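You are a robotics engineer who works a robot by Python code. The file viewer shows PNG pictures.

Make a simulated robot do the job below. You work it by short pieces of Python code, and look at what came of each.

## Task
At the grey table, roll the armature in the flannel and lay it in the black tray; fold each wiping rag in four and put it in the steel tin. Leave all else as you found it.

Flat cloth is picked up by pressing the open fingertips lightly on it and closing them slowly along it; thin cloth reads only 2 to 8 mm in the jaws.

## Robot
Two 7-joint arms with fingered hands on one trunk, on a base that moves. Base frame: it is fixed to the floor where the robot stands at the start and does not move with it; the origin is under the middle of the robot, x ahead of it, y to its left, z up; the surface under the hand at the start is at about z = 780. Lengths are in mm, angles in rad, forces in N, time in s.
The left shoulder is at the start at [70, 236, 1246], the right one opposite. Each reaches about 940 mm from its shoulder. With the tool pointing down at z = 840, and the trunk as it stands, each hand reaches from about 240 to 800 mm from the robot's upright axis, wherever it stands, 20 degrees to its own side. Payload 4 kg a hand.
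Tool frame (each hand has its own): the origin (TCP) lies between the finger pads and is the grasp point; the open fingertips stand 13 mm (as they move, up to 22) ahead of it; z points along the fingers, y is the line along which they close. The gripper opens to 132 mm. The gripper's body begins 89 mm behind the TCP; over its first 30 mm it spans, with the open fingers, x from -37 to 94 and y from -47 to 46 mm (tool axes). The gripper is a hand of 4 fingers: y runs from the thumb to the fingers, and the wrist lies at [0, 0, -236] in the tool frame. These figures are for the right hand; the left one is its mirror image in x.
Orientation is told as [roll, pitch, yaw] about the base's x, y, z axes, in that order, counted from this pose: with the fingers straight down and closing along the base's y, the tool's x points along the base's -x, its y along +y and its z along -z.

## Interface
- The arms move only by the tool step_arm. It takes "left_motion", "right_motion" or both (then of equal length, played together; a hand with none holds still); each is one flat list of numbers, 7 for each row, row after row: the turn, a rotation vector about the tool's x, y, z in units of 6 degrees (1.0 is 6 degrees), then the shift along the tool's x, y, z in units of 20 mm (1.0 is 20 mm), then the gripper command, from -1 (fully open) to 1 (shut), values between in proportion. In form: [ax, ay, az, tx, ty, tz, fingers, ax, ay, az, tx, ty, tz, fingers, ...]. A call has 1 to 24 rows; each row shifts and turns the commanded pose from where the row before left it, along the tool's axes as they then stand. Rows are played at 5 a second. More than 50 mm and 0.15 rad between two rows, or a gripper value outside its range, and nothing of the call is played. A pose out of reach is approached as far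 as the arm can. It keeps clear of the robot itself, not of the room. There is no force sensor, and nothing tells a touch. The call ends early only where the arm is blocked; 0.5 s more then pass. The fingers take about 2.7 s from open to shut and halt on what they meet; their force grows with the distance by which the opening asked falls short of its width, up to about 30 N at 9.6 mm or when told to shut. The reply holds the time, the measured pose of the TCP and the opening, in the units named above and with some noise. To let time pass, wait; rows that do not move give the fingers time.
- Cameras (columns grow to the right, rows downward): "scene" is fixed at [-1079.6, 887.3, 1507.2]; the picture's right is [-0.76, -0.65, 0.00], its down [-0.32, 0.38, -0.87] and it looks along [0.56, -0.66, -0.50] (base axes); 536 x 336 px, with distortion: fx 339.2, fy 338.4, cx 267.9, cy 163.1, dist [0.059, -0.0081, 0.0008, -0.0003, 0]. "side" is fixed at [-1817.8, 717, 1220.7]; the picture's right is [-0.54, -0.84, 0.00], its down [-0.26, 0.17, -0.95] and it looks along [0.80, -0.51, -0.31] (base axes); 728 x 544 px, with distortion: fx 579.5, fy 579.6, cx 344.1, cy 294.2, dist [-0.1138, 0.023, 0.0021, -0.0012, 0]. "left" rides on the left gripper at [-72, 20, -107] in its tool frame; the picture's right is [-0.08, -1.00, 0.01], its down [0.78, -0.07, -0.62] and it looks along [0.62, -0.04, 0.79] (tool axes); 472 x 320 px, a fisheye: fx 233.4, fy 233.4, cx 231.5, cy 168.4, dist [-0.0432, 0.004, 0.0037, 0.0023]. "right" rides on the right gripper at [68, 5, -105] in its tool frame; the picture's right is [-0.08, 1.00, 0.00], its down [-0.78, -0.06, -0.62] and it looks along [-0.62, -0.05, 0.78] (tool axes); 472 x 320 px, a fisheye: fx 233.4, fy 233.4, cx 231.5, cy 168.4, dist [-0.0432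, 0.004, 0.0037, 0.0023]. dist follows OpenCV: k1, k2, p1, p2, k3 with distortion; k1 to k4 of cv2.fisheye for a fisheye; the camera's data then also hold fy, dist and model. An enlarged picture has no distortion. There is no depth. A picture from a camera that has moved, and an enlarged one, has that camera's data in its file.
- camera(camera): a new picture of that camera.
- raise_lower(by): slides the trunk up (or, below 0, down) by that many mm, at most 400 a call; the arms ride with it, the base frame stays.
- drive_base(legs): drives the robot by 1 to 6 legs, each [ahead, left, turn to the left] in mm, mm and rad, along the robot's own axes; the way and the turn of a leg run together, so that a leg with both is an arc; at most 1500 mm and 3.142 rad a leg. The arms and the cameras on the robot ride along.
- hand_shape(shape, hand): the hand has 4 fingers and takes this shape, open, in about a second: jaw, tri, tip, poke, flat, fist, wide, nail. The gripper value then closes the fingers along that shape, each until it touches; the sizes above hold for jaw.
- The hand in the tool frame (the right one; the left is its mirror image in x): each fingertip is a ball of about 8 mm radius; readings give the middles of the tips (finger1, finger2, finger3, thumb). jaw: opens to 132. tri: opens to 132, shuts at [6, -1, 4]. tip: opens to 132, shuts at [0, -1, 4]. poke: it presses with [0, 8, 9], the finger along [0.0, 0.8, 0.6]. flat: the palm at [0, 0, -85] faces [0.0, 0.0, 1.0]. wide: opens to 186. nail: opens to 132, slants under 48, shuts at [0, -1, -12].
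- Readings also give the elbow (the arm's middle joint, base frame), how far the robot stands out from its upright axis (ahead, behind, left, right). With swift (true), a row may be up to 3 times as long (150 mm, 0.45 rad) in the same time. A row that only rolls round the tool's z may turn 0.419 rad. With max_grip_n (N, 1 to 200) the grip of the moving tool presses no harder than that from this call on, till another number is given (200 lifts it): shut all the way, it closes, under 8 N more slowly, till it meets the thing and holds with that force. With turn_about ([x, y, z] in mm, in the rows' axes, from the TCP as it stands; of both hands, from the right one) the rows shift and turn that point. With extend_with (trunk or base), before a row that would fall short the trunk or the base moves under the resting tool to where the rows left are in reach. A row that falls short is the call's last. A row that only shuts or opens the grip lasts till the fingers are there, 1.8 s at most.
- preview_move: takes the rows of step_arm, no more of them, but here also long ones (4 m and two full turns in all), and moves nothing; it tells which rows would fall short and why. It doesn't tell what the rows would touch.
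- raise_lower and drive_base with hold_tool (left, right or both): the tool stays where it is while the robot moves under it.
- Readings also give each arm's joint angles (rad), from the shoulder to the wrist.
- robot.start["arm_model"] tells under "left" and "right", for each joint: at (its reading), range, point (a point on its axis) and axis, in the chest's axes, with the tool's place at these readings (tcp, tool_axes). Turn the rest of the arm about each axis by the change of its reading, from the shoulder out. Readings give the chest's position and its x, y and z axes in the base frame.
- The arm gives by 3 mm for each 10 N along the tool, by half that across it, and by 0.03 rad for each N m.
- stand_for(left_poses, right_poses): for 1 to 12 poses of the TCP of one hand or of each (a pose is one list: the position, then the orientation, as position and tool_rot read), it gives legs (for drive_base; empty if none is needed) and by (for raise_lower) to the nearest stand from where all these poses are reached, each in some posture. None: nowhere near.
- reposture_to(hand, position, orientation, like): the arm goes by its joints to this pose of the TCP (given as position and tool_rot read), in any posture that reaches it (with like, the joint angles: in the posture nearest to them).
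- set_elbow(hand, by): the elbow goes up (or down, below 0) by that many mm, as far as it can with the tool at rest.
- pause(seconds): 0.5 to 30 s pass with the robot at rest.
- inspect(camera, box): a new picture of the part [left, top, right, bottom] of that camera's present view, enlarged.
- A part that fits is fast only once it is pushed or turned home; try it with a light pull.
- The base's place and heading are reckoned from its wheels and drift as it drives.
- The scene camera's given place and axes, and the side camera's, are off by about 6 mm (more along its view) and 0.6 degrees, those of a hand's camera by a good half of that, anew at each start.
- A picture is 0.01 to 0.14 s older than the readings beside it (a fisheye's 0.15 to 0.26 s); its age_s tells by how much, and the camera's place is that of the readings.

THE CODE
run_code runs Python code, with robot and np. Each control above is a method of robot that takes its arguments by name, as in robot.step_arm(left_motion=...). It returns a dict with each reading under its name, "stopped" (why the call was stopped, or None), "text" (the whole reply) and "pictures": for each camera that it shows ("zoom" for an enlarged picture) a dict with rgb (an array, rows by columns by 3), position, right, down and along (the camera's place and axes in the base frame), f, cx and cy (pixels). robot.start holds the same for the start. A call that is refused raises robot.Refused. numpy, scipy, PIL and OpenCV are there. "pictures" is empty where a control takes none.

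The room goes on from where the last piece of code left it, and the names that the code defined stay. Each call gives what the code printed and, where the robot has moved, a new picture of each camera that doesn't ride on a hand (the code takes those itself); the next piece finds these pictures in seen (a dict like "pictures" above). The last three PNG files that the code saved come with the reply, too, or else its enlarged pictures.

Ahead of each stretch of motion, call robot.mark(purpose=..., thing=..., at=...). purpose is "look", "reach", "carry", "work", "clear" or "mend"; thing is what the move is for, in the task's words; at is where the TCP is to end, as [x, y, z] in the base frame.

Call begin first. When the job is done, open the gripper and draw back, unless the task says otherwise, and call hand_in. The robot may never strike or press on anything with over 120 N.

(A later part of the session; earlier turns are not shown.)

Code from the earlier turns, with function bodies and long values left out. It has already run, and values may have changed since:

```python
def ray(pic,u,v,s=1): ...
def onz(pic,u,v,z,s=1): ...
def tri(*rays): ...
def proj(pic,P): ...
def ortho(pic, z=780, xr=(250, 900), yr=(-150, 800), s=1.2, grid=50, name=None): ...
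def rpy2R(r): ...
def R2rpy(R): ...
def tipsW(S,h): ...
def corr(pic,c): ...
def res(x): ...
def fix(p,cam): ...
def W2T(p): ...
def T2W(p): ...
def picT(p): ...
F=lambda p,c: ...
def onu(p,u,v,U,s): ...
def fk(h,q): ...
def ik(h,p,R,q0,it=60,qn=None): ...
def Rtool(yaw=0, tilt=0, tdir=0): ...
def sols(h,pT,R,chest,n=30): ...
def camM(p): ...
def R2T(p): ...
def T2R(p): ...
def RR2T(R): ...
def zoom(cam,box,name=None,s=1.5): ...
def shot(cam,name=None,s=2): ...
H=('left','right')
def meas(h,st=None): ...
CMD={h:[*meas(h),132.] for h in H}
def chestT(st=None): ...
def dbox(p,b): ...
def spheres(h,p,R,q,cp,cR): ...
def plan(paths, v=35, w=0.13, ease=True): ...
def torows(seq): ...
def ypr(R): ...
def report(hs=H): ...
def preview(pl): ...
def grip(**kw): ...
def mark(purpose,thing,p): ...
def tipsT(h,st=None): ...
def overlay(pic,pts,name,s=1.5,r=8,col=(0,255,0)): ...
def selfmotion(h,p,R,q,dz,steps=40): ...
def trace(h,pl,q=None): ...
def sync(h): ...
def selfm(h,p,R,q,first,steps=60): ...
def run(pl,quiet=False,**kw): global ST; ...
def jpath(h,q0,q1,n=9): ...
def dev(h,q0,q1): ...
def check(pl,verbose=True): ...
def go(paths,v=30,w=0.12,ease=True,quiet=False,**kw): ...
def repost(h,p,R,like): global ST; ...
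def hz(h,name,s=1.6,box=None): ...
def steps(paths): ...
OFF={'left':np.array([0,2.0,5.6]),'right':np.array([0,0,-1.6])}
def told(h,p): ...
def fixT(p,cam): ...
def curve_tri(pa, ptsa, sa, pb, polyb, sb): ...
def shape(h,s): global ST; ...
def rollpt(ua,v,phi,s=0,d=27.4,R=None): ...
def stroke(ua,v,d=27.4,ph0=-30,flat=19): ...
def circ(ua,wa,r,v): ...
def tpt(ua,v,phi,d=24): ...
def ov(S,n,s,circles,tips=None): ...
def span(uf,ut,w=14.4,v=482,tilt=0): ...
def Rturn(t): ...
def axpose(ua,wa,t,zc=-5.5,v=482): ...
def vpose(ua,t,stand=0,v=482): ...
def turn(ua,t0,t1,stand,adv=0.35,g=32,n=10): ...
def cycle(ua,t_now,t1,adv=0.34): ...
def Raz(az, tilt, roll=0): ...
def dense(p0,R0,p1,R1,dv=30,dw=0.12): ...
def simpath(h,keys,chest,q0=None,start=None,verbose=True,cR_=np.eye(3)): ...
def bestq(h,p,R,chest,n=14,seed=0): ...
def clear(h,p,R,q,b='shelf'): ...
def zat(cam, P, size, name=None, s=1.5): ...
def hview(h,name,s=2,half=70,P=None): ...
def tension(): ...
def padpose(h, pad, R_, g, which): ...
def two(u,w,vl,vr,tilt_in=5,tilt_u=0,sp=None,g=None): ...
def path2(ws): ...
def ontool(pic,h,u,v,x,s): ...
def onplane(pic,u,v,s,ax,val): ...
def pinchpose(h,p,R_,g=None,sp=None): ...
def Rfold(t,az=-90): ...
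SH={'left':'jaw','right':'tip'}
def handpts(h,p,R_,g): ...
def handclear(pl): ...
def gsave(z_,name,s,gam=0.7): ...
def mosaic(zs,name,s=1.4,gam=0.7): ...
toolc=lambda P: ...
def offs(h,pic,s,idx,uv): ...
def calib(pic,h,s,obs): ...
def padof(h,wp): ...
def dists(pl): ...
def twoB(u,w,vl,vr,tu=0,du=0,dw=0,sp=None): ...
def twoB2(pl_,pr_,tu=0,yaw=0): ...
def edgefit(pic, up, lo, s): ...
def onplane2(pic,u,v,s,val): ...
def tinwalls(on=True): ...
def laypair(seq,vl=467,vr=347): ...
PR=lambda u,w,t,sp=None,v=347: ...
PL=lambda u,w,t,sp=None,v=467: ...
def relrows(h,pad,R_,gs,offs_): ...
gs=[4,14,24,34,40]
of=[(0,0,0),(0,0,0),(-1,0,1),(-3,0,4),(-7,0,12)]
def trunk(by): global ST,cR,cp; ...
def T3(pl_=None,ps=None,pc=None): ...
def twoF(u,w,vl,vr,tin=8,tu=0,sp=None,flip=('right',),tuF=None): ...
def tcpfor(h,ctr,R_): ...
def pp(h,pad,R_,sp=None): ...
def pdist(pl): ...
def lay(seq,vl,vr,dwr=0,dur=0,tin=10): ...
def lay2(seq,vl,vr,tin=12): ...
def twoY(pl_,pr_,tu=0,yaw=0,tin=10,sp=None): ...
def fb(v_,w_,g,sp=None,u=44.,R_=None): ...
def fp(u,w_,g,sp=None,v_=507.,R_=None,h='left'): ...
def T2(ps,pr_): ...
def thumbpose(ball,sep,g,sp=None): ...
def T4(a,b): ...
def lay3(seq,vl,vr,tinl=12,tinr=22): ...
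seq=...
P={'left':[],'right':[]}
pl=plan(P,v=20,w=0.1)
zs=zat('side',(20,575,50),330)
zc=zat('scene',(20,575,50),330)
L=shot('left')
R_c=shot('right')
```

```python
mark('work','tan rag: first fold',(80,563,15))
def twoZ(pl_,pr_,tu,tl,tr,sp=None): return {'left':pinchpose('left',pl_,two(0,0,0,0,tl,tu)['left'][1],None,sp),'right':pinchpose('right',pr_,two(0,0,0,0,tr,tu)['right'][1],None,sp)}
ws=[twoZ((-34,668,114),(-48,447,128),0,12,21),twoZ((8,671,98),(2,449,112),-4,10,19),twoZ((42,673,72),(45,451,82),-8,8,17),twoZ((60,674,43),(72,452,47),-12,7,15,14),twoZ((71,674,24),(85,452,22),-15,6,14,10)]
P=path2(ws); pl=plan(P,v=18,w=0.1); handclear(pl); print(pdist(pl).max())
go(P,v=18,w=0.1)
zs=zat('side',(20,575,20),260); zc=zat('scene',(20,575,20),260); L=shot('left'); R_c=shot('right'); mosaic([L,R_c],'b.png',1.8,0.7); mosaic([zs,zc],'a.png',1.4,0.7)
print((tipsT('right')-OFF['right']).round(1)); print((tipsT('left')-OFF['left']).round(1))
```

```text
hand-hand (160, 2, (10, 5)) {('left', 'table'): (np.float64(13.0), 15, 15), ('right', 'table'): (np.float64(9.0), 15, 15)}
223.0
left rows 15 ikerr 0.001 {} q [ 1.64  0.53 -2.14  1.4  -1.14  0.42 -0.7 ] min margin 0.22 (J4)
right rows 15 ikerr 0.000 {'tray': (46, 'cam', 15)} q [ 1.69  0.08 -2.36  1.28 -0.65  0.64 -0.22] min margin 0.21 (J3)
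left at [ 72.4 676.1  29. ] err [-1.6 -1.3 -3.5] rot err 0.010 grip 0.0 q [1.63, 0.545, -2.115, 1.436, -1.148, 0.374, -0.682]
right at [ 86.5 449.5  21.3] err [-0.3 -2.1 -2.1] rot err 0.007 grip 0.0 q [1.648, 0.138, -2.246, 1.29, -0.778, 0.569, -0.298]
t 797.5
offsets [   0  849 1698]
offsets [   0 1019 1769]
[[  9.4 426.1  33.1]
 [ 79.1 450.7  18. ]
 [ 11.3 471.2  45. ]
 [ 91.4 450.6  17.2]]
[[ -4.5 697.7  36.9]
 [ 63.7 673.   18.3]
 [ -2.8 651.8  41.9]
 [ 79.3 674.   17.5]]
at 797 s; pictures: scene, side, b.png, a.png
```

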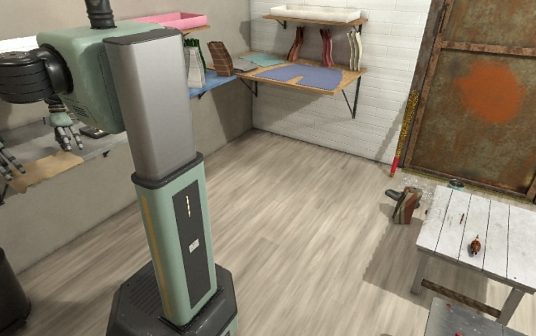

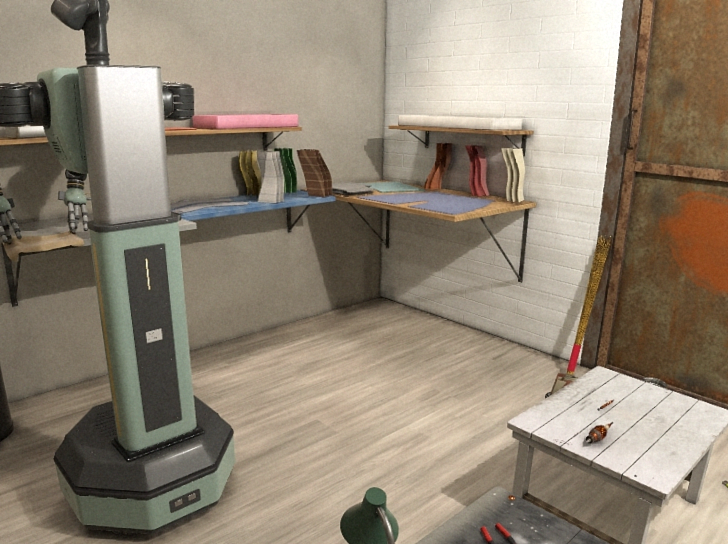

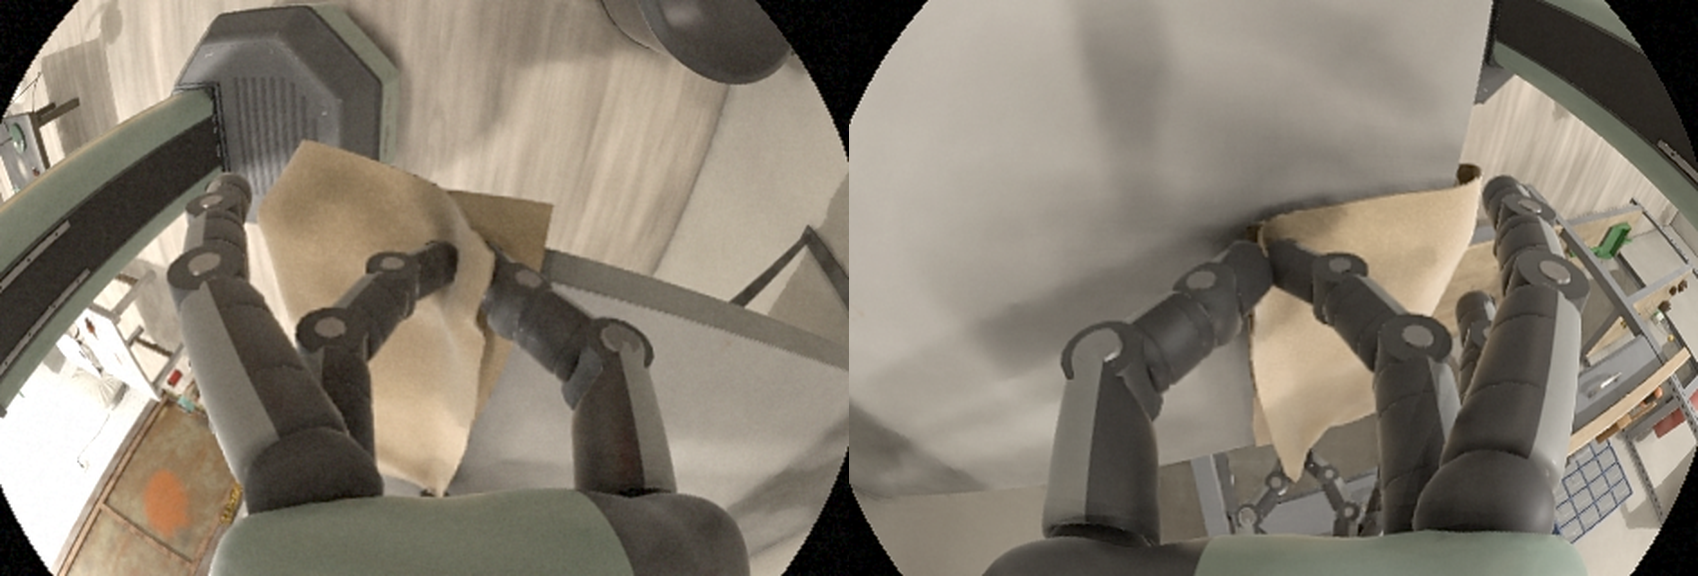

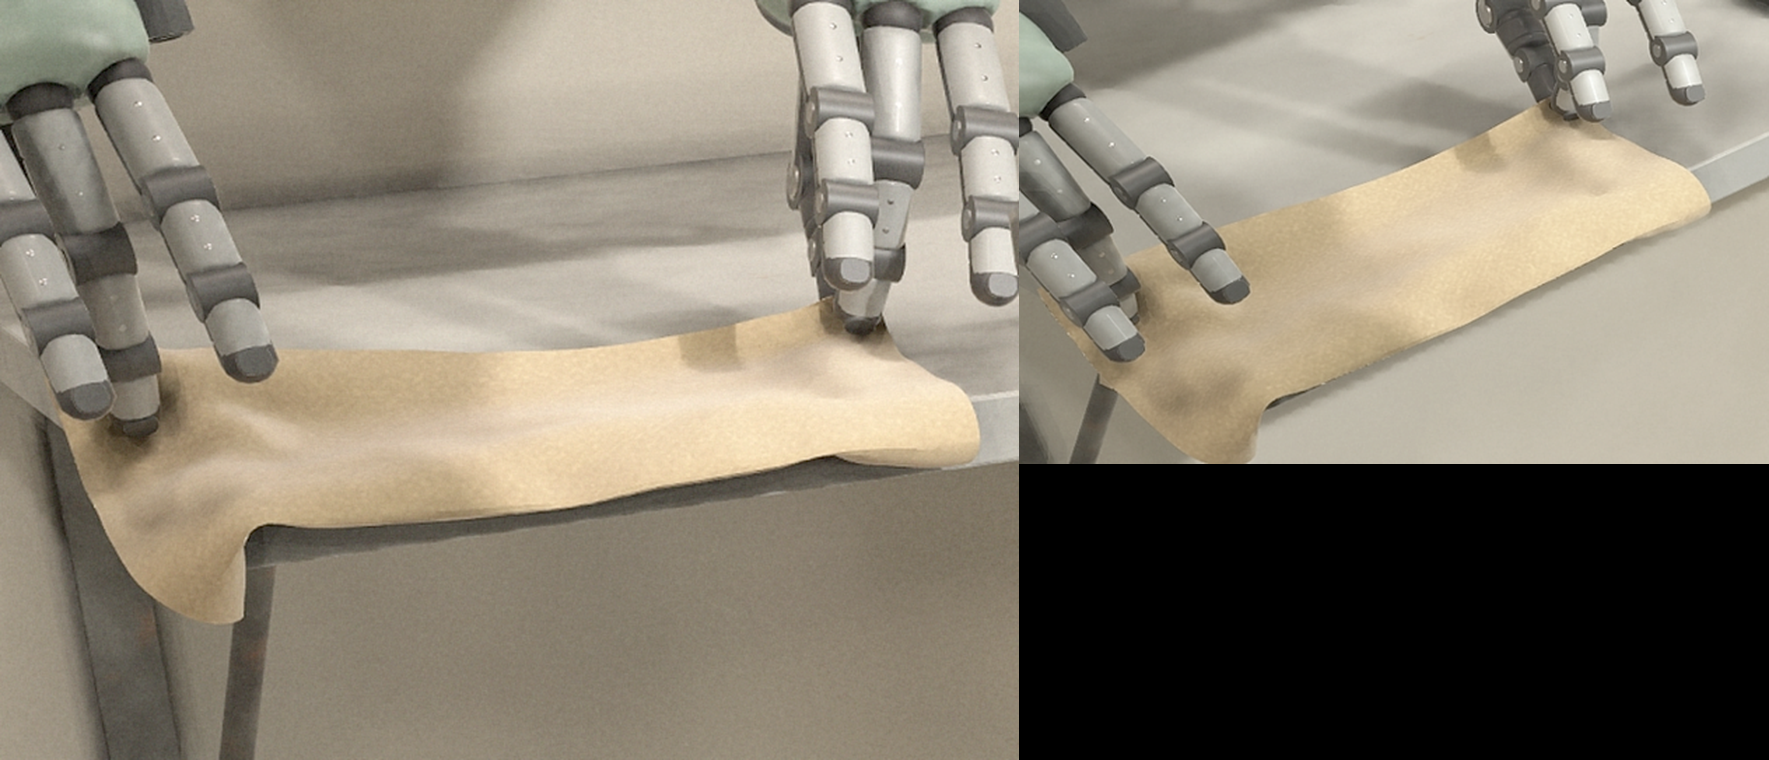

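```python
for nm,px,w_ in [('far-left corner',(552,206),-20),('far hem at table edge',(540,268),2),('far hem mid',(505,365),2),('far hem',(468,440),2)]: print('L',nm,onz(L,*px,w_,1.8).round())
for nm,px in [('far-right corner',(1247,226)),('far hem',(1250,360)),('far hem',(1254,440))]: print('R',nm,onz(R_c,px[0]-849,px[1],2,1.8).round())
wsE=twoZ((75,674,20),(87,452,16),-15,6,14,8)
go(path2([wsE]),v=8,w=0.1)
mark('clear','tan rag: let go after the first fold',(95,570,70))
rows={h:[(wsE[h][0]+[du,0,dw],wsE[h][1],g) for du,dw,g in zip([0,5,11,16,18],[0,1,4,7,12],[6,18,30,42,54])] for h in H}
pl=steps(rows); handclear(pl); run(pl)
P={'left':[(wsE['left'][0]+[16,10,45],wsE['left'][1],60)],'right':[(wsE['right'][0]+[16,-6,50],wsE['right'][1],60)]}
go(P,v=18,w=0.1)
zs=zat('side',(20,575,20),260); zc=zat('scene',(20,575,20),260); L=shot('left'); R_c=shot('right'); mosaic([L,R_c],'b.png',1.8,0.7); mosaic([zs,zc],'a.png',1.4,0.7)
```

```text
L far-left corner [ 97. 684. -20.]
L far hem at table edge [ 97. 670.   2.]
L far hem mid [ 96. 615.   2.]
L far hem [ 91. 542.   2.]
R far-right corner [ 85. 447.   2.]
R far hem [ 90. 532.   2.]
R far hem [ 97. 647.   2.]
left rows 2 ikerr 0.001 {} q [ 1.62  0.52 -2.13  1.37 -1.15  0.41 -0.72] min margin 0.31 (J5)
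right rows 2 ikerr 0.001 {'tray': (41, 'cam', 2)} q [ 1.63  0.11 -2.26  1.23 -0.78  0.6  -0.31] min margin 0.31 (J3)
left at [ 75.9 675.9  25.2] err [-2.1 -1.5 -3.3] rot err 0.001 grip 0.0 q [1.621, 0.532, -2.119, 1.403, -1.147, 0.391, -0.7]
right at [ 88.6 449.2  14.8] err [-0.2 -2.4 -2.6] rot err 0.007 grip 0.0 q [1.634, 0.131, -2.253, 1.267, -0.773, 0.572, -0.307]
t 798.3
hand-hand (163, 0, (10, 5)) {('left', 'table'): (np.float64(8.3), 2, 15), ('right', 'table'): (np.float64(1.7), 2, 15)}
left at [ 93.6 676.1  37.2] err [-2.4 -1.4 -3.3] rot err 0.001 grip 48.3 q [1.637, 0.496, -2.124, 1.33, -1.173, 0.438, -0.737]
right at [106.3 449.3  26.8] err [-0.6 -2.4 -2.6] rot err 0.005 grip 51.0 q [1.648, 0.105, -2.264, 1.197, -0.789, 0.632, -0.332]
t 800.5
left rows 4 ikerr 0.001 {} q [ 1.7   0.53 -2.12  1.36 -1.22  0.48 -0.76] min margin 0.24 (J5)
right rows 4 ikerr 0.001 {} q [ 1.72  0.12 -2.24  1.25 -0.83  0.67 -0.32] min margin 0.30 (J3)
left at [ 91.8 685.7  70.9] err [-2.2 -1.7 -2.6] rot err 0.003 grip 59.1 q [1.716, 0.532, -2.135, 1.393, -1.204, 0.468, -0.73]
right at [104.3 443.1  65.1] err [-0.6 -2.5 -2.3] rot err 0.007 grip 59.4 q [1.724, 0.152, -2.231, 1.285, -0.829, 0.641, -0.316]
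t 802.1
offsets [   0  849 1698]
offsets [   0 1019 1769]
at 802 s; pictures: scene, side, b.png, a.png
```

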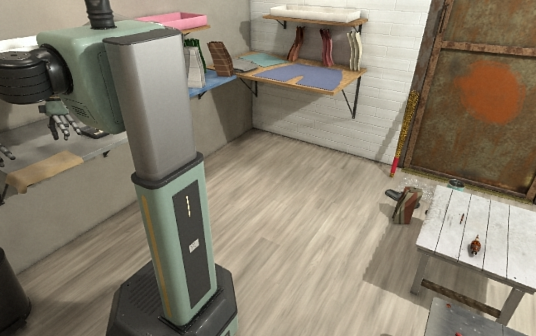

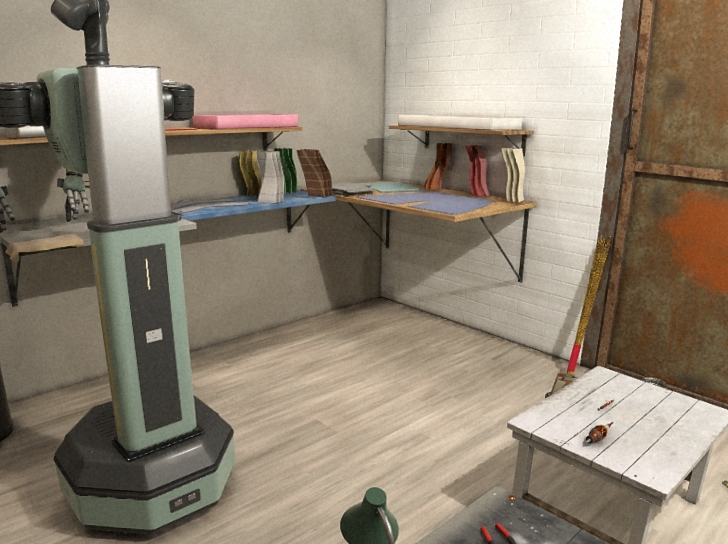

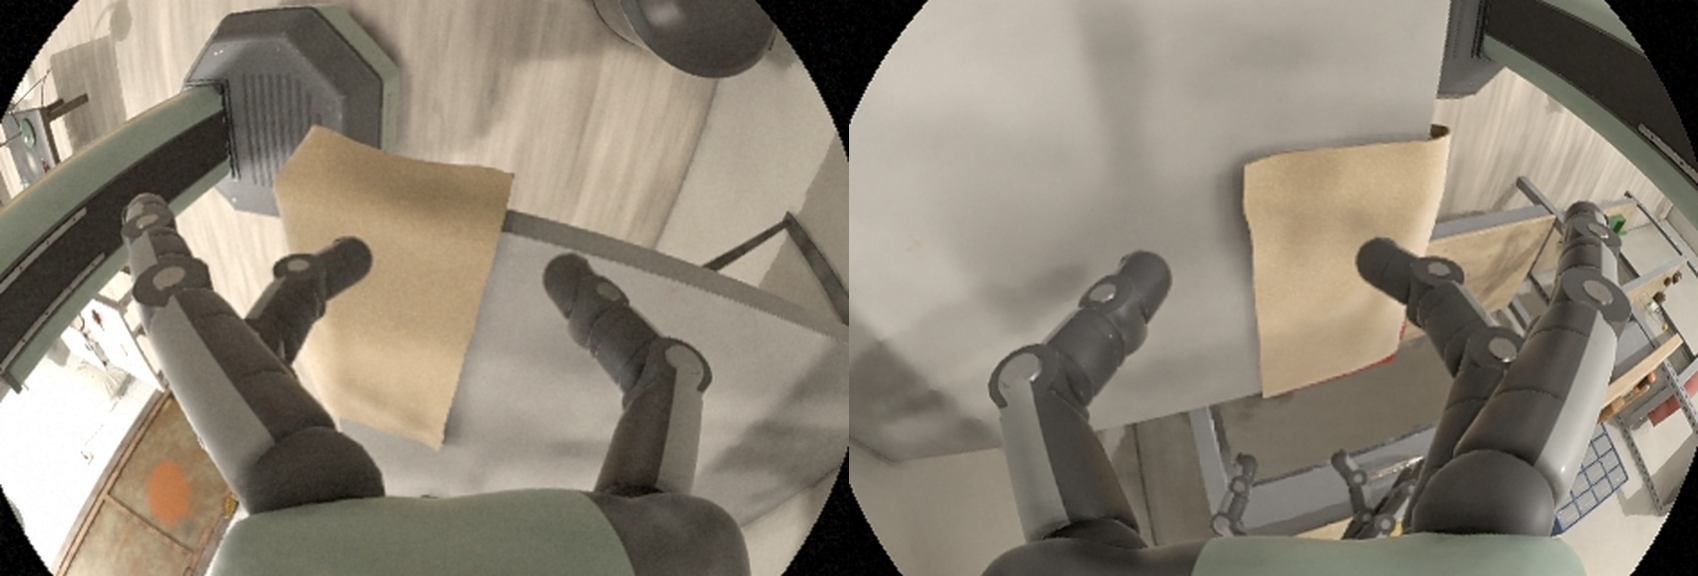

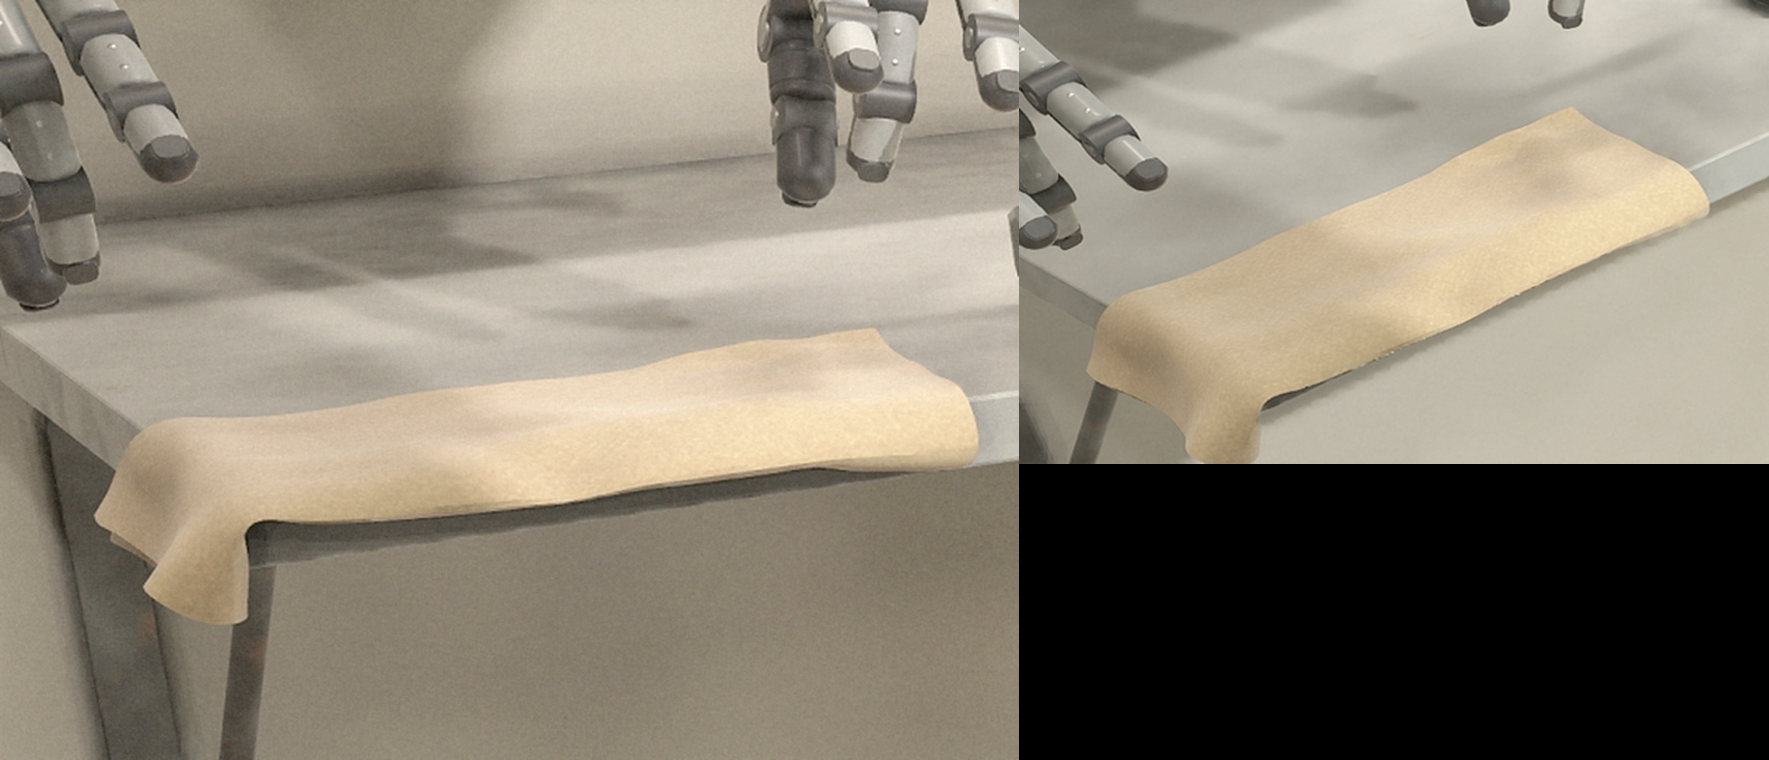

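```python
print('top far-left',tri(ray(L,513,174,1.8),ray(zs,94,517,1.4),ray(zc,1086-1019,372,1.4)))
print('edge kink',tri(ray(L,385,153,1.8),ray(zs,157,563,1.4)),'crease corner',tri(ray(L,316,125,1.8),ray(zs,215,624,1.4)))
for nm,px in [('far-right corner',(1245,167)),('far hem',(1252,260)),('far hem',(1260,370)),('right edge',(1320,149)),('right edge',(1425,138))]: print('R',nm,onz(R_c,px[0]-849,px[1],5,1.8).round())
for px in [(503,230),(470,330),(447,410)]: print('L far hem',onz(L,*px,5,1.8).round())
mark('reach','left end of the half-folded tan rag',(38,682,8))
P={'left':[((72,716,72),Raz(-86,38,-55),70),((40,738,48),Raz(-88,63,0),90)],
   'right':[((50,365,100),Raz(55,30,50),66),((-40,300,70),Raz(16,54,0),76)]}
pl=plan(P,v=30,w=0.14); handclear(pl); print(check(pl))
```

```text
top far-left (array([ 99.8 , 686.31, -21.56]), [2.6, 1.0, 1.7])
edge kink (array([ 34.75, 681.8 , -24.5 ]), [1.2, 1.2]) crease corner (array([-13.21, 682.25, -37.63]), [4.3, 4.3])
R far-right corner [ 93. 444.   5.]
R far hem [ 94. 500.   5.]
R far hem [ 97. 613.   5.]
R right edge [ 60. 442.   5.]
R right edge [  6. 443.   5.]
L far hem [100. 667.   5.]
L far hem [ 95. 600.   5.]
L far hem [ 93. 516.   5.]
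hand-hand (186, 0, (10, 5)) {}
left rows 16 ikerr 0.001 {} q [ 1.41  1.13 -2.23  1.44 -0.1   0.99 -2.38] min margin 0.26 (J5)
right rows 16 ikerr 0.001 {} q [ 0.99  0.9  -2.41  2.43  1.41 -0.89 -2.66] min margin 0.06 (J5)
True
at 802 s; pictures: none, as the robot has not moved
```

```python
cp,cR=chestT()
later=[('pre',(-45,470,-8),Raz(16,62,0)),('pick',(-12,508,8),Raz(8,63,0)),('l1',(6,505,47),Raz(10,59,0)),('l2',(45,470,102),Raz(14,54,0)),('l3',(110,420,168),Raz(22,50,0))]
for nm,keys in [('A',[('m',(45,385,85),Raz(65,32,50)),('w',(-45,345,25),Raz(42,58,0))]),('B',[('m',(70,390,95),Raz(65,30,50)),('w',(30,345,95),Raz(48,50,0)),('w2',(-45,400,45),Raz(30,58,0))])]:
    print(nm); r_=simpath('right',keys+later,cp)
print('up'); r2=simpath('right',[('a',(150,380,390),Raz(22,55,0)),('b',(188,350,470),Raz(22,59,0)),('c',(255,330,535),Raz(21,60,0)),('d',(385,320,522),Raz(16,58,0)),('e',(417,335,485),Raz(14,58,0)),('f',(350,300,415),Raz(12,35,0))],cp+[0,0,130],q0=r_[-1][4])
```

```text
A
m        e0.000 mg 0.28 J3  [ 1.79  0.72 -2.29  2.07 -0.43 -0.16 -0.65] elbow [-101.   11.  506.]
w        e0.001 mg 0.03 J3  [ 1.2   0.98 -2.53  2.22  0.79 -0.46 -2.28] elbow [-189.  -55.  365.]
pre      e0.000 mg 0.03 J5  [ 0.38  0.4  -1.87  1.91  1.44 -0.74 -2.94] elbow [-258.  115.  155.]
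pick     e0.045 mg 0.02 J5  [ 0.33  0.23 -1.7   1.76  1.45 -0.75 -2.98] elbow [-267.  175.  137.]
l1       e0.074 mg 0.02 J5  [ 0.51  0.29 -1.76  1.9   1.45 -0.99 -2.98] elbow [-211.  155.  164.]
l2       e0.063 mg 0.02 J5  [ 0.8   0.39 -1.81  2.1   1.45 -1.31 -2.98] elbow [-141.  118.  227.]
l3       e0.000 mg 0.02 J7  [ 0.04  0.   -0.36  2.22 -0.17 -1.38 -2.98] elbow [-331.  233.  119.]
B
m        e0.000 mg 0.30 J3  [ 1.82  0.66 -2.27  2.   -0.48 -0.08 -0.6 ] elbow [-90.  29. 519.]
w        e0.000 mg 0.08 J3  [ 1.71  1.01 -2.49  2.26  0.1  -0.42 -1.76] elbow [-173.  -62.  467.]
w2       e0.001 mg 0.20 J3  [ 0.96  0.72 -2.37  2.27  1.22 -0.82 -2.58] elbow [-160.   11.  289.]
pre      e0.001 mg 0.04 J7  [ 0.33  0.42 -1.8   1.92  1.39 -0.71 -2.96] elbow [-274.  111.  150.]
pick     e0.045 mg 0.02 J5  [ 0.33  0.23 -1.7   1.76  1.45 -0.75 -2.98] elbow [-267.  175.  137.]
l1       e0.074 mg 0.02 J5  [ 0.51  0.29 -1.76  1.9   1.45 -0.99 -2.98] elbow [-211.  155.  164.]
l2       e0.063 mg 0.02 J5  [ 0.8   0.39 -1.81  2.1   1.45 -1.31 -2.98] elbow [-141.  118.  227.]
l3       e0.000 mg 0.02 J7  [ 0.04  0.   -0.36  2.22 -0.17 -1.38 -2.98] elbow [-331.  233.  119.]
up
a        e0.026 mg 0.02 J2  [ 0.2  -0.38  0.04  2.23 -0.67 -1.53 -2.98] elbow [-280.  352.  285.]
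b        e0.092 mg 0.02 J2  [ 0.42 -0.38  0.1   2.17 -0.64 -1.6  -2.98] elbow [-213.  350.  313.]
c        e0.093 mg 0.02 J2  [ 0.74 -0.38  0.26  1.92 -0.7  -1.64 -2.98] elbow [-132.  345.  376.]
d        e0.031 mg 0.13 J7  [ 0.95 -0.12  0.14  1.41 -0.58 -1.35 -2.87] elbow [-74. 260. 421.]
e        e0.000 mg 0.16 J7  [ 0.95 -0.05 -0.02  1.27 -0.44 -1.19 -2.84] elbow [-73. 240. 420.]
f        e0.000 mg 0.16 J7  [ 0.94 -0.12  0.13  1.29 -0.56 -1.64 -2.84] elbow [-76. 260. 417.]
at 802 s; pictures: none, as the robot has not moved
```

```python
later=[('w2',(20,400,110),Raz(4,46,0)),('w3',(-50,490,45),Raz(6,56,0)),('pre',(-45,508,-8),Raz(8,62,0)),('pick',(-12,508,8),Raz(8,63,0)),('l1',(6,505,47),Raz(10,59,0)),('l2',(50,480,102),Raz(14,54,0)),('l3',(120,440,168),Raz(22,50,0))]
keys=[('m',(110,375,110),Raz(45,24,55)),('w',(115,290,130),Raz(4,42,0))]
r_=simpath('right',keys+later,cp)
print('up'); r2=simpath('right',[('a',(160,400,390),Raz(24,55,0)),('b',(190,365,470),Raz(24,59,0)),('c',(255,335,535),Raz(22,60,0)),('d',(385,320,522),Raz(16,58,0)),('e',(417,335,485),Raz(14,58,0)),('f',(350,300,415),Raz(12,35,0))],cp+[0,0,130],q0=r_[-1][4])
```

```text
m        e0.000 mg 0.37 J3  [ 1.85  0.57 -2.19  1.93 -0.69 -0.13 -0.11] elbow [-75.  57. 534.]
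w        e0.000 mg 0.19 J3  [ 1.94  0.6  -2.37  2.2  -0.74 -0.78 -0.27] elbow [-88.  45. 553.]
w2       e0.001 mg 0.14 J5  [ 1.88 -0.13 -2.36  2.28 -1.33 -0.86  0.88] elbow [-43. 292. 549.]
w3       e0.192 mg 0.02 J2  [ 1.62 -0.38 -2.4   2.04 -1.45 -0.97  1.01] elbow [-59. 372. 457.]
pre      e0.205 mg 0.02 J2  [ 1.33 -0.38 -2.51  1.75 -1.45 -1.23  0.87] elbow [-74. 370. 366.]
pick     e0.183 mg 0.02 J2  [ 1.39 -0.38 -2.5   1.75 -1.45 -1.2   0.88] elbow [-68. 370. 386.]
l1       e0.131 mg 0.02 J2  [ 1.58 -0.38 -2.44  1.92 -1.45 -1.08  0.91] elbow [-59. 371. 444.]
l2       e0.043 mg 0.17 J2  [ 1.81 -0.23 -2.37  2.1  -1.23 -1.02  0.66] elbow [-46. 324. 524.]
l3       e0.000 mg 0.06 J3  [ 2.11  0.15 -2.5   2.16 -0.42 -0.78 -0.26] elbow [-65. 188. 623.]
up
a        e0.000 mg 0.03 J3  [ 2.3   0.39 -2.54  2.19 -0.28 -0.64 -0.52] elbow [-113.  107.  795.]
b        e0.000 mg 0.02 J3  [ 2.45  0.55 -2.55  2.17 -0.27 -0.48 -0.63] elbow [-160.   56.  814.]
c        e0.000 mg 0.03 J3  [ 2.5   0.56 -2.54  1.96 -0.29 -0.26 -0.65] elbow [-173.   54.  824.]
d        e0.000 mg 0.05 J3  [ 2.26  0.36 -2.51  1.44 -0.29 -0.06 -0.62] elbow [-102.  117.  786.]
e        e0.000 mg 0.06 J3  [ 2.13  0.27 -2.5   1.29 -0.29 -0.08 -0.6 ] elbow [-74. 147. 754.]
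f        e0.000 mg 0.03 J3  [ 2.16  0.25 -2.54  1.3  -0.5   0.26 -0.56] elbow [-77. 153. 762.]
at 802 s; pictures: none, as the robot has not moved
```

```python
print(gs, of, SH, chestT())
for h in ['left','right']: print(h, CMD[h])
```

```text
[4, 14, 24, 34, 40] [(0, 0, 0), (0, 0, 0), (-1, 0, 1), (-3, 0, 4), (-7, 0, 12)] {'left': 'tip', 'right': 'tip'} (array([-439.8 ,  460.61,  464.7 ]), array([[ 1.,  0.,  0.],
       [-0.,  1.,  0.],
       [-0., -0.,  1.]]))
left [array([ 94.03, 687.41,  73.54]), array([[ 0.01, -0.97, -0.26],
       [-0.99,  0.01, -0.1 ],
       [ 0.1 ,  0.26, -0.96]]), np.float64(60.0)]
right [array([104.82, 445.64,  67.45]), array([[-0.03, -0.97, -0.26],
       [-0.97, -0.03,  0.24],
       [-0.24,  0.26, -0.94]]), np.float64(60.0)]
at 802 s; pictures: none, as the robot has not moved
```

```python
z1=zat('side',(30,560,0),420); z2=zat('scene',(30,560,0),420)
mosaic([z1,z2],'a.png',1.6)
f=shot('left','b.png',2)
```

```text
offsets [   0 1164 2021]
at 802 s; pictures: b.png
```

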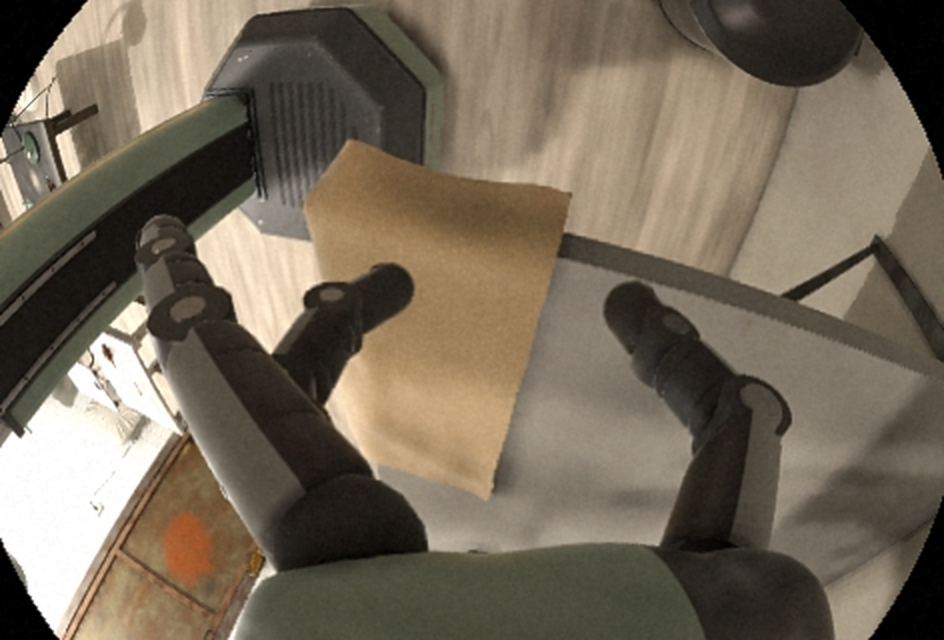

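```python
mark('reach','left end of the tan rag',(40,738,48))
paths={'left':[((72,716,72),Raz(-86,38,-55),70,30),((40,738,48),Raz(-88,63,0),90,26)],
       'right':[((115,360,115),Raz(55,26,88),60,36),((165,225,150),Raz(12,42,90),60,40)]}
pl=plan(paths,v=30,w=0.13); ok=check(pl); handclear(pl); print(ok)
if ok:
    run(pl); shape('left','jaw'); SH['left']='jaw'
    f=shot('left','b.png',2)
    z1=zat('side',(30,660,0),300); gsave(z1,'a.png',1.4)
```

```text
left rows 17 ikerr 0.001 {} q [ 1.41  1.13 -2.23  1.44 -0.1   0.99 -2.38] min margin 0.26 (J5)
right rows 17 ikerr 0.001 {} q [ 1.78  1.01 -2.1   2.07 -0.63 -0.56  0.62] min margin 0.33 (J3)
hand-hand (186, 0, (10, 5)) {}
True
left at [ 37.6 737.   45.1] err [-2.4 -1.  -2.9] rot err 0.006 grip 89.1 q [1.382, 1.145, -2.176, 1.464, -0.161, 0.967, -2.428]
right at [163.8 222.3 148.4] err [-1.2 -2.7 -1.6] rot err 0.005 grip 59.4 q [1.766, 1.031, -2.086, 2.077, -0.627, -0.565, 0.599]
t 806.1
left jaw None [[-22.9, 75.0, 5.3], [0.1, 73.7, 5.4], [23.1, 74.7, 4.3], [0.1, -72.7, 3.9]]
at 807 s; pictures: scene, side, b.png, a.png
```

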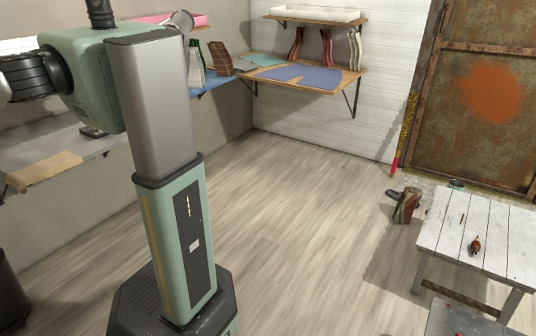

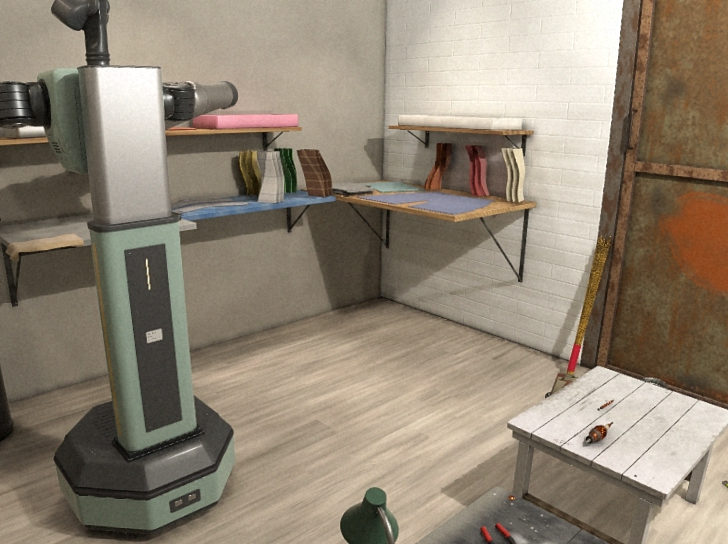

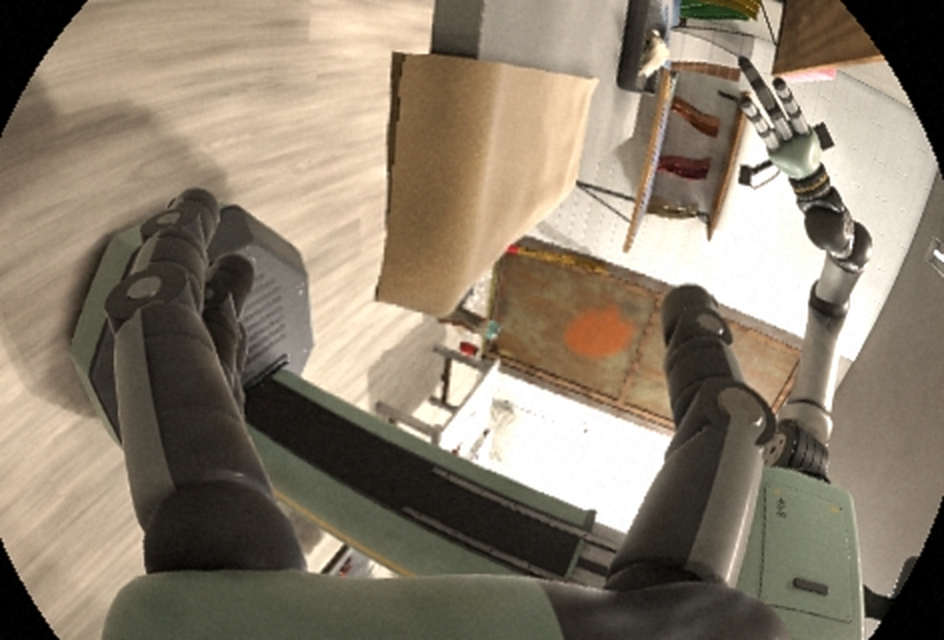

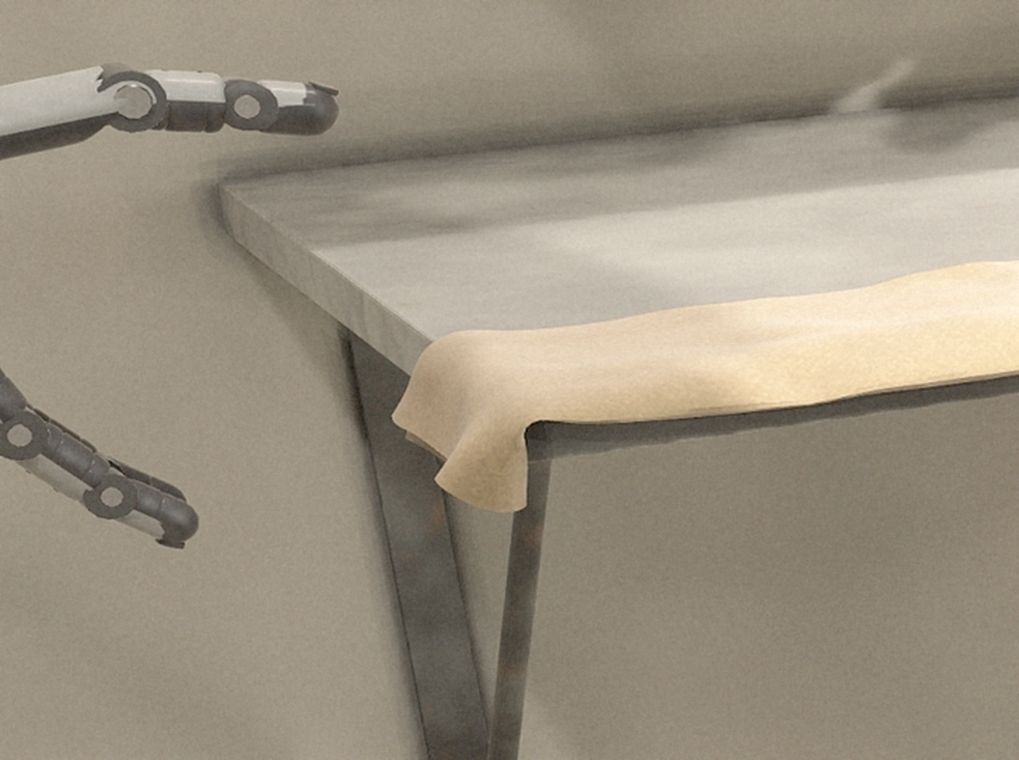

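```python
RF=Raz(-91,72,0)
U=38
mark('reach','left end of the tan rag',fb(672,-48,62,u=U)[0])
pl=plan({'left':[fb(722,-52,96,22,u=U),fb(690,-56,76,16,u=U),fb(672,-48,62,10,u=U)]},v=20,w=0.12)
ok=check(pl); handclear(pl); print(ok)
run(pl)
print(tipsT('left')-OFF['left'])
f=shot('left','b.png',2)
z1=zat('side',(30,670,-15),160); gsave(z1,'a.png',1.2)
```

```text
left rows 8 ikerr 0.001 {} q [ 1.07  0.93 -1.99  1.25  0.05  1.08 -2.35] min margin 0.39 (J3)
hand-hand (338, 8, (15, 10)) {('left', 'table'): (np.float64(16.1), 8, 5)}
True
left at [ 37.8 664.7  -7.3] err [-2.  -1.8 -3.3] rot err 0.005 grip 66.9 q [1.072, 0.942, -2.002, 1.274, 0.049, 1.054, -2.363]
t 809.1
[[ 60.37 670.15 -51.82]
 [ 38.26 670.06 -51.32]
 [ 14.59 671.47 -54.33]
 [ 37.55 644.89  27.77]]
at 809 s; pictures: scene, side, b.png, a.png
```

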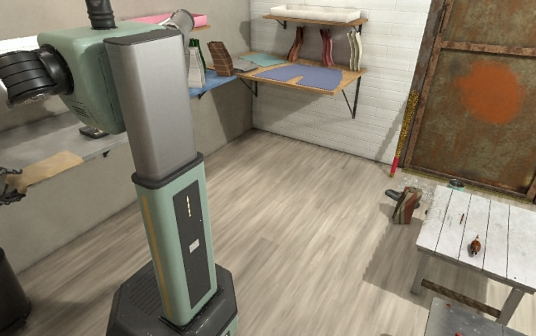

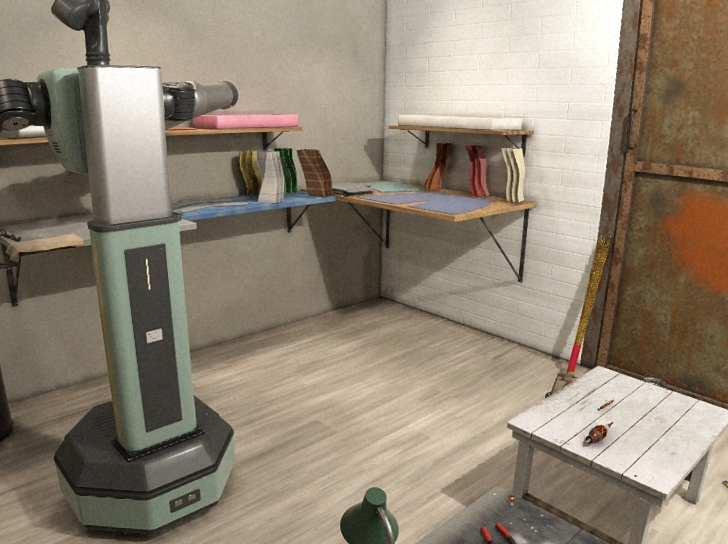

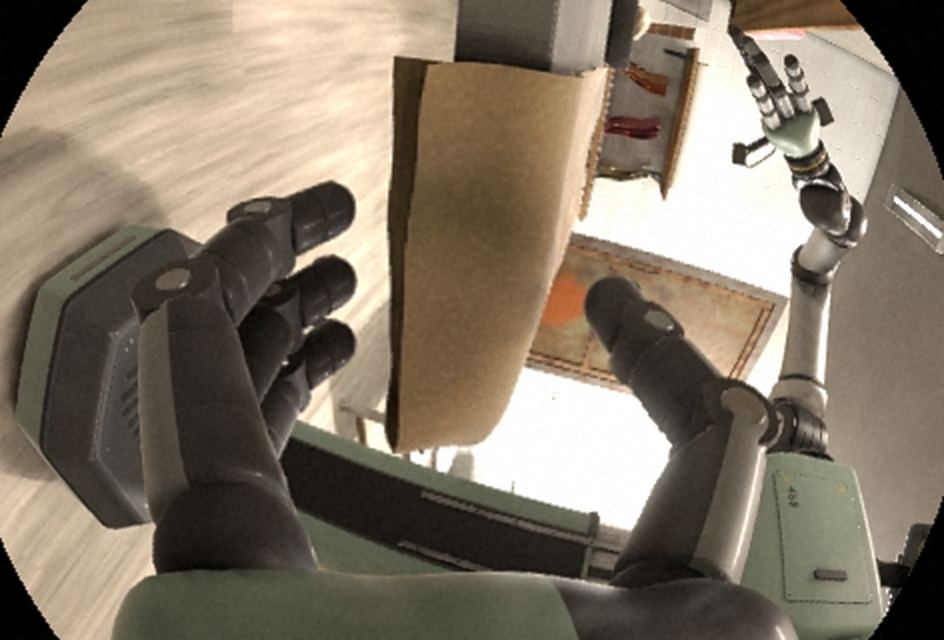

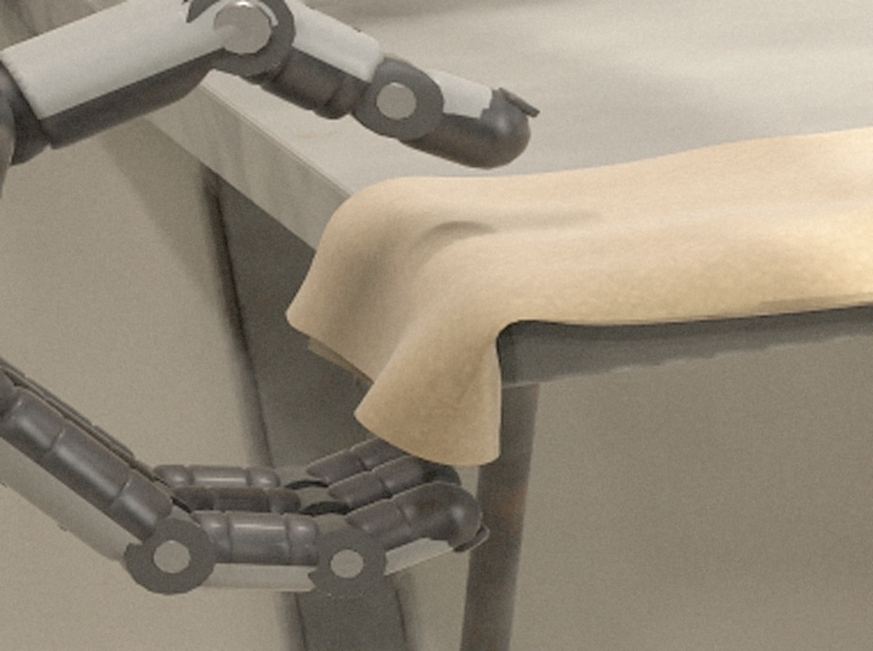

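```python
print(tri(ray(f,393,57,2),ray(z1,308,347,1.2)))
print(tri(ray(f,429,65,2),ray(z1,287,316,1.2)))
print(tri(ray(f,393,452,2),ray(z1,355,415,1.2)))
print(tri(ray(f,480,442,2),ray(z1,499,458,1.2)))
for (a,b) in [(388,230),(392,300),(392,370)]:
    o,d=ray(f,a,b,2)
    print([ (o+d*(vv-o[1])/d[1]).round(1) for vv in (670,676,682)])
print(tipsT('left')-OFF['left'], [proj(f,p)*2 for p in tipsT('left')-OFF['left']])
```

```text
(array([101.55, 683.05, -28.26]), [1.7, 1.7])
(array([100.68, 686.29, -20.15]), [1.7, 1.7])
(array([  6.65, 691.52, -24.75]), [1.5, 1.5])
(array([-18.72, 665.43, -19.94]), [15.2, 15.2])
[array([ 60.1, 670. , -33.2]), array([ 63.3, 676. , -30.2]), array([ 66.6, 682. , -27.2])]
[array([ 40.4, 670. , -32.3]), array([ 45. , 676. , -29.4]), array([ 49.6, 682. , -26.5])]
[array([ 15.8, 670. , -32.9]), array([ 22.1, 676. , -29.9]), array([ 28.4, 682. , -27. ])]
[[ 60.37 670.15 -51.82]
 [ 38.26 670.06 -51.32]
 [ 14.59 671.47 -54.33]
 [ 37.55 644.89  27.77]] [array([320.96, 216.73]), array([329.26, 290.61]), array([326.36, 356.06]), array([625.92, 313.32])]
at 809 s; pictures: none, as the robot has not moved
```

```python
U=38
mark('reach','left end of the tan rag',fb(682,-1,0,u=U)[0])
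rows=[fb(663,-41,56,u=U),fb(664,-32.5,50,u=U),fb(672,-28.5,46,u=U),fb(677.5,-20,40,u=U),fb(680.5,-10,30,u=U),fb(682,-3.5,20,u=U)]
pl=steps({'left':[r[:3] for r in rows]}); handclear(pl)
run(pl,max_grip_n=8)
print(tipsT('left')-OFF['left'])
f=shot('left','b.png',2)
z1=zat('side',(30,675,-5),140); gsave(z1,'a.png',1.2)
```

```text
hand-hand (331, 1, (15, 10)) {('left', 'table'): (np.float64(-0.9), 3, 5)}
left at [ 37.5 681.1  17.4] err [-2.5 -1.8 -3.1] rot err 0.005 grip 22.2 q [1.136, 1.004, -2.025, 1.33, 0.017, 1.068, -2.365]
t 810.8
[[ 61.07 680.87  -7.93]
 [ 38.16 680.76  -7.97]
 [ 14.46 680.73  -8.51]
 [ 36.71 668.04  31.42]]
at 811 s; pictures: scene, side, b.png, a.png
```

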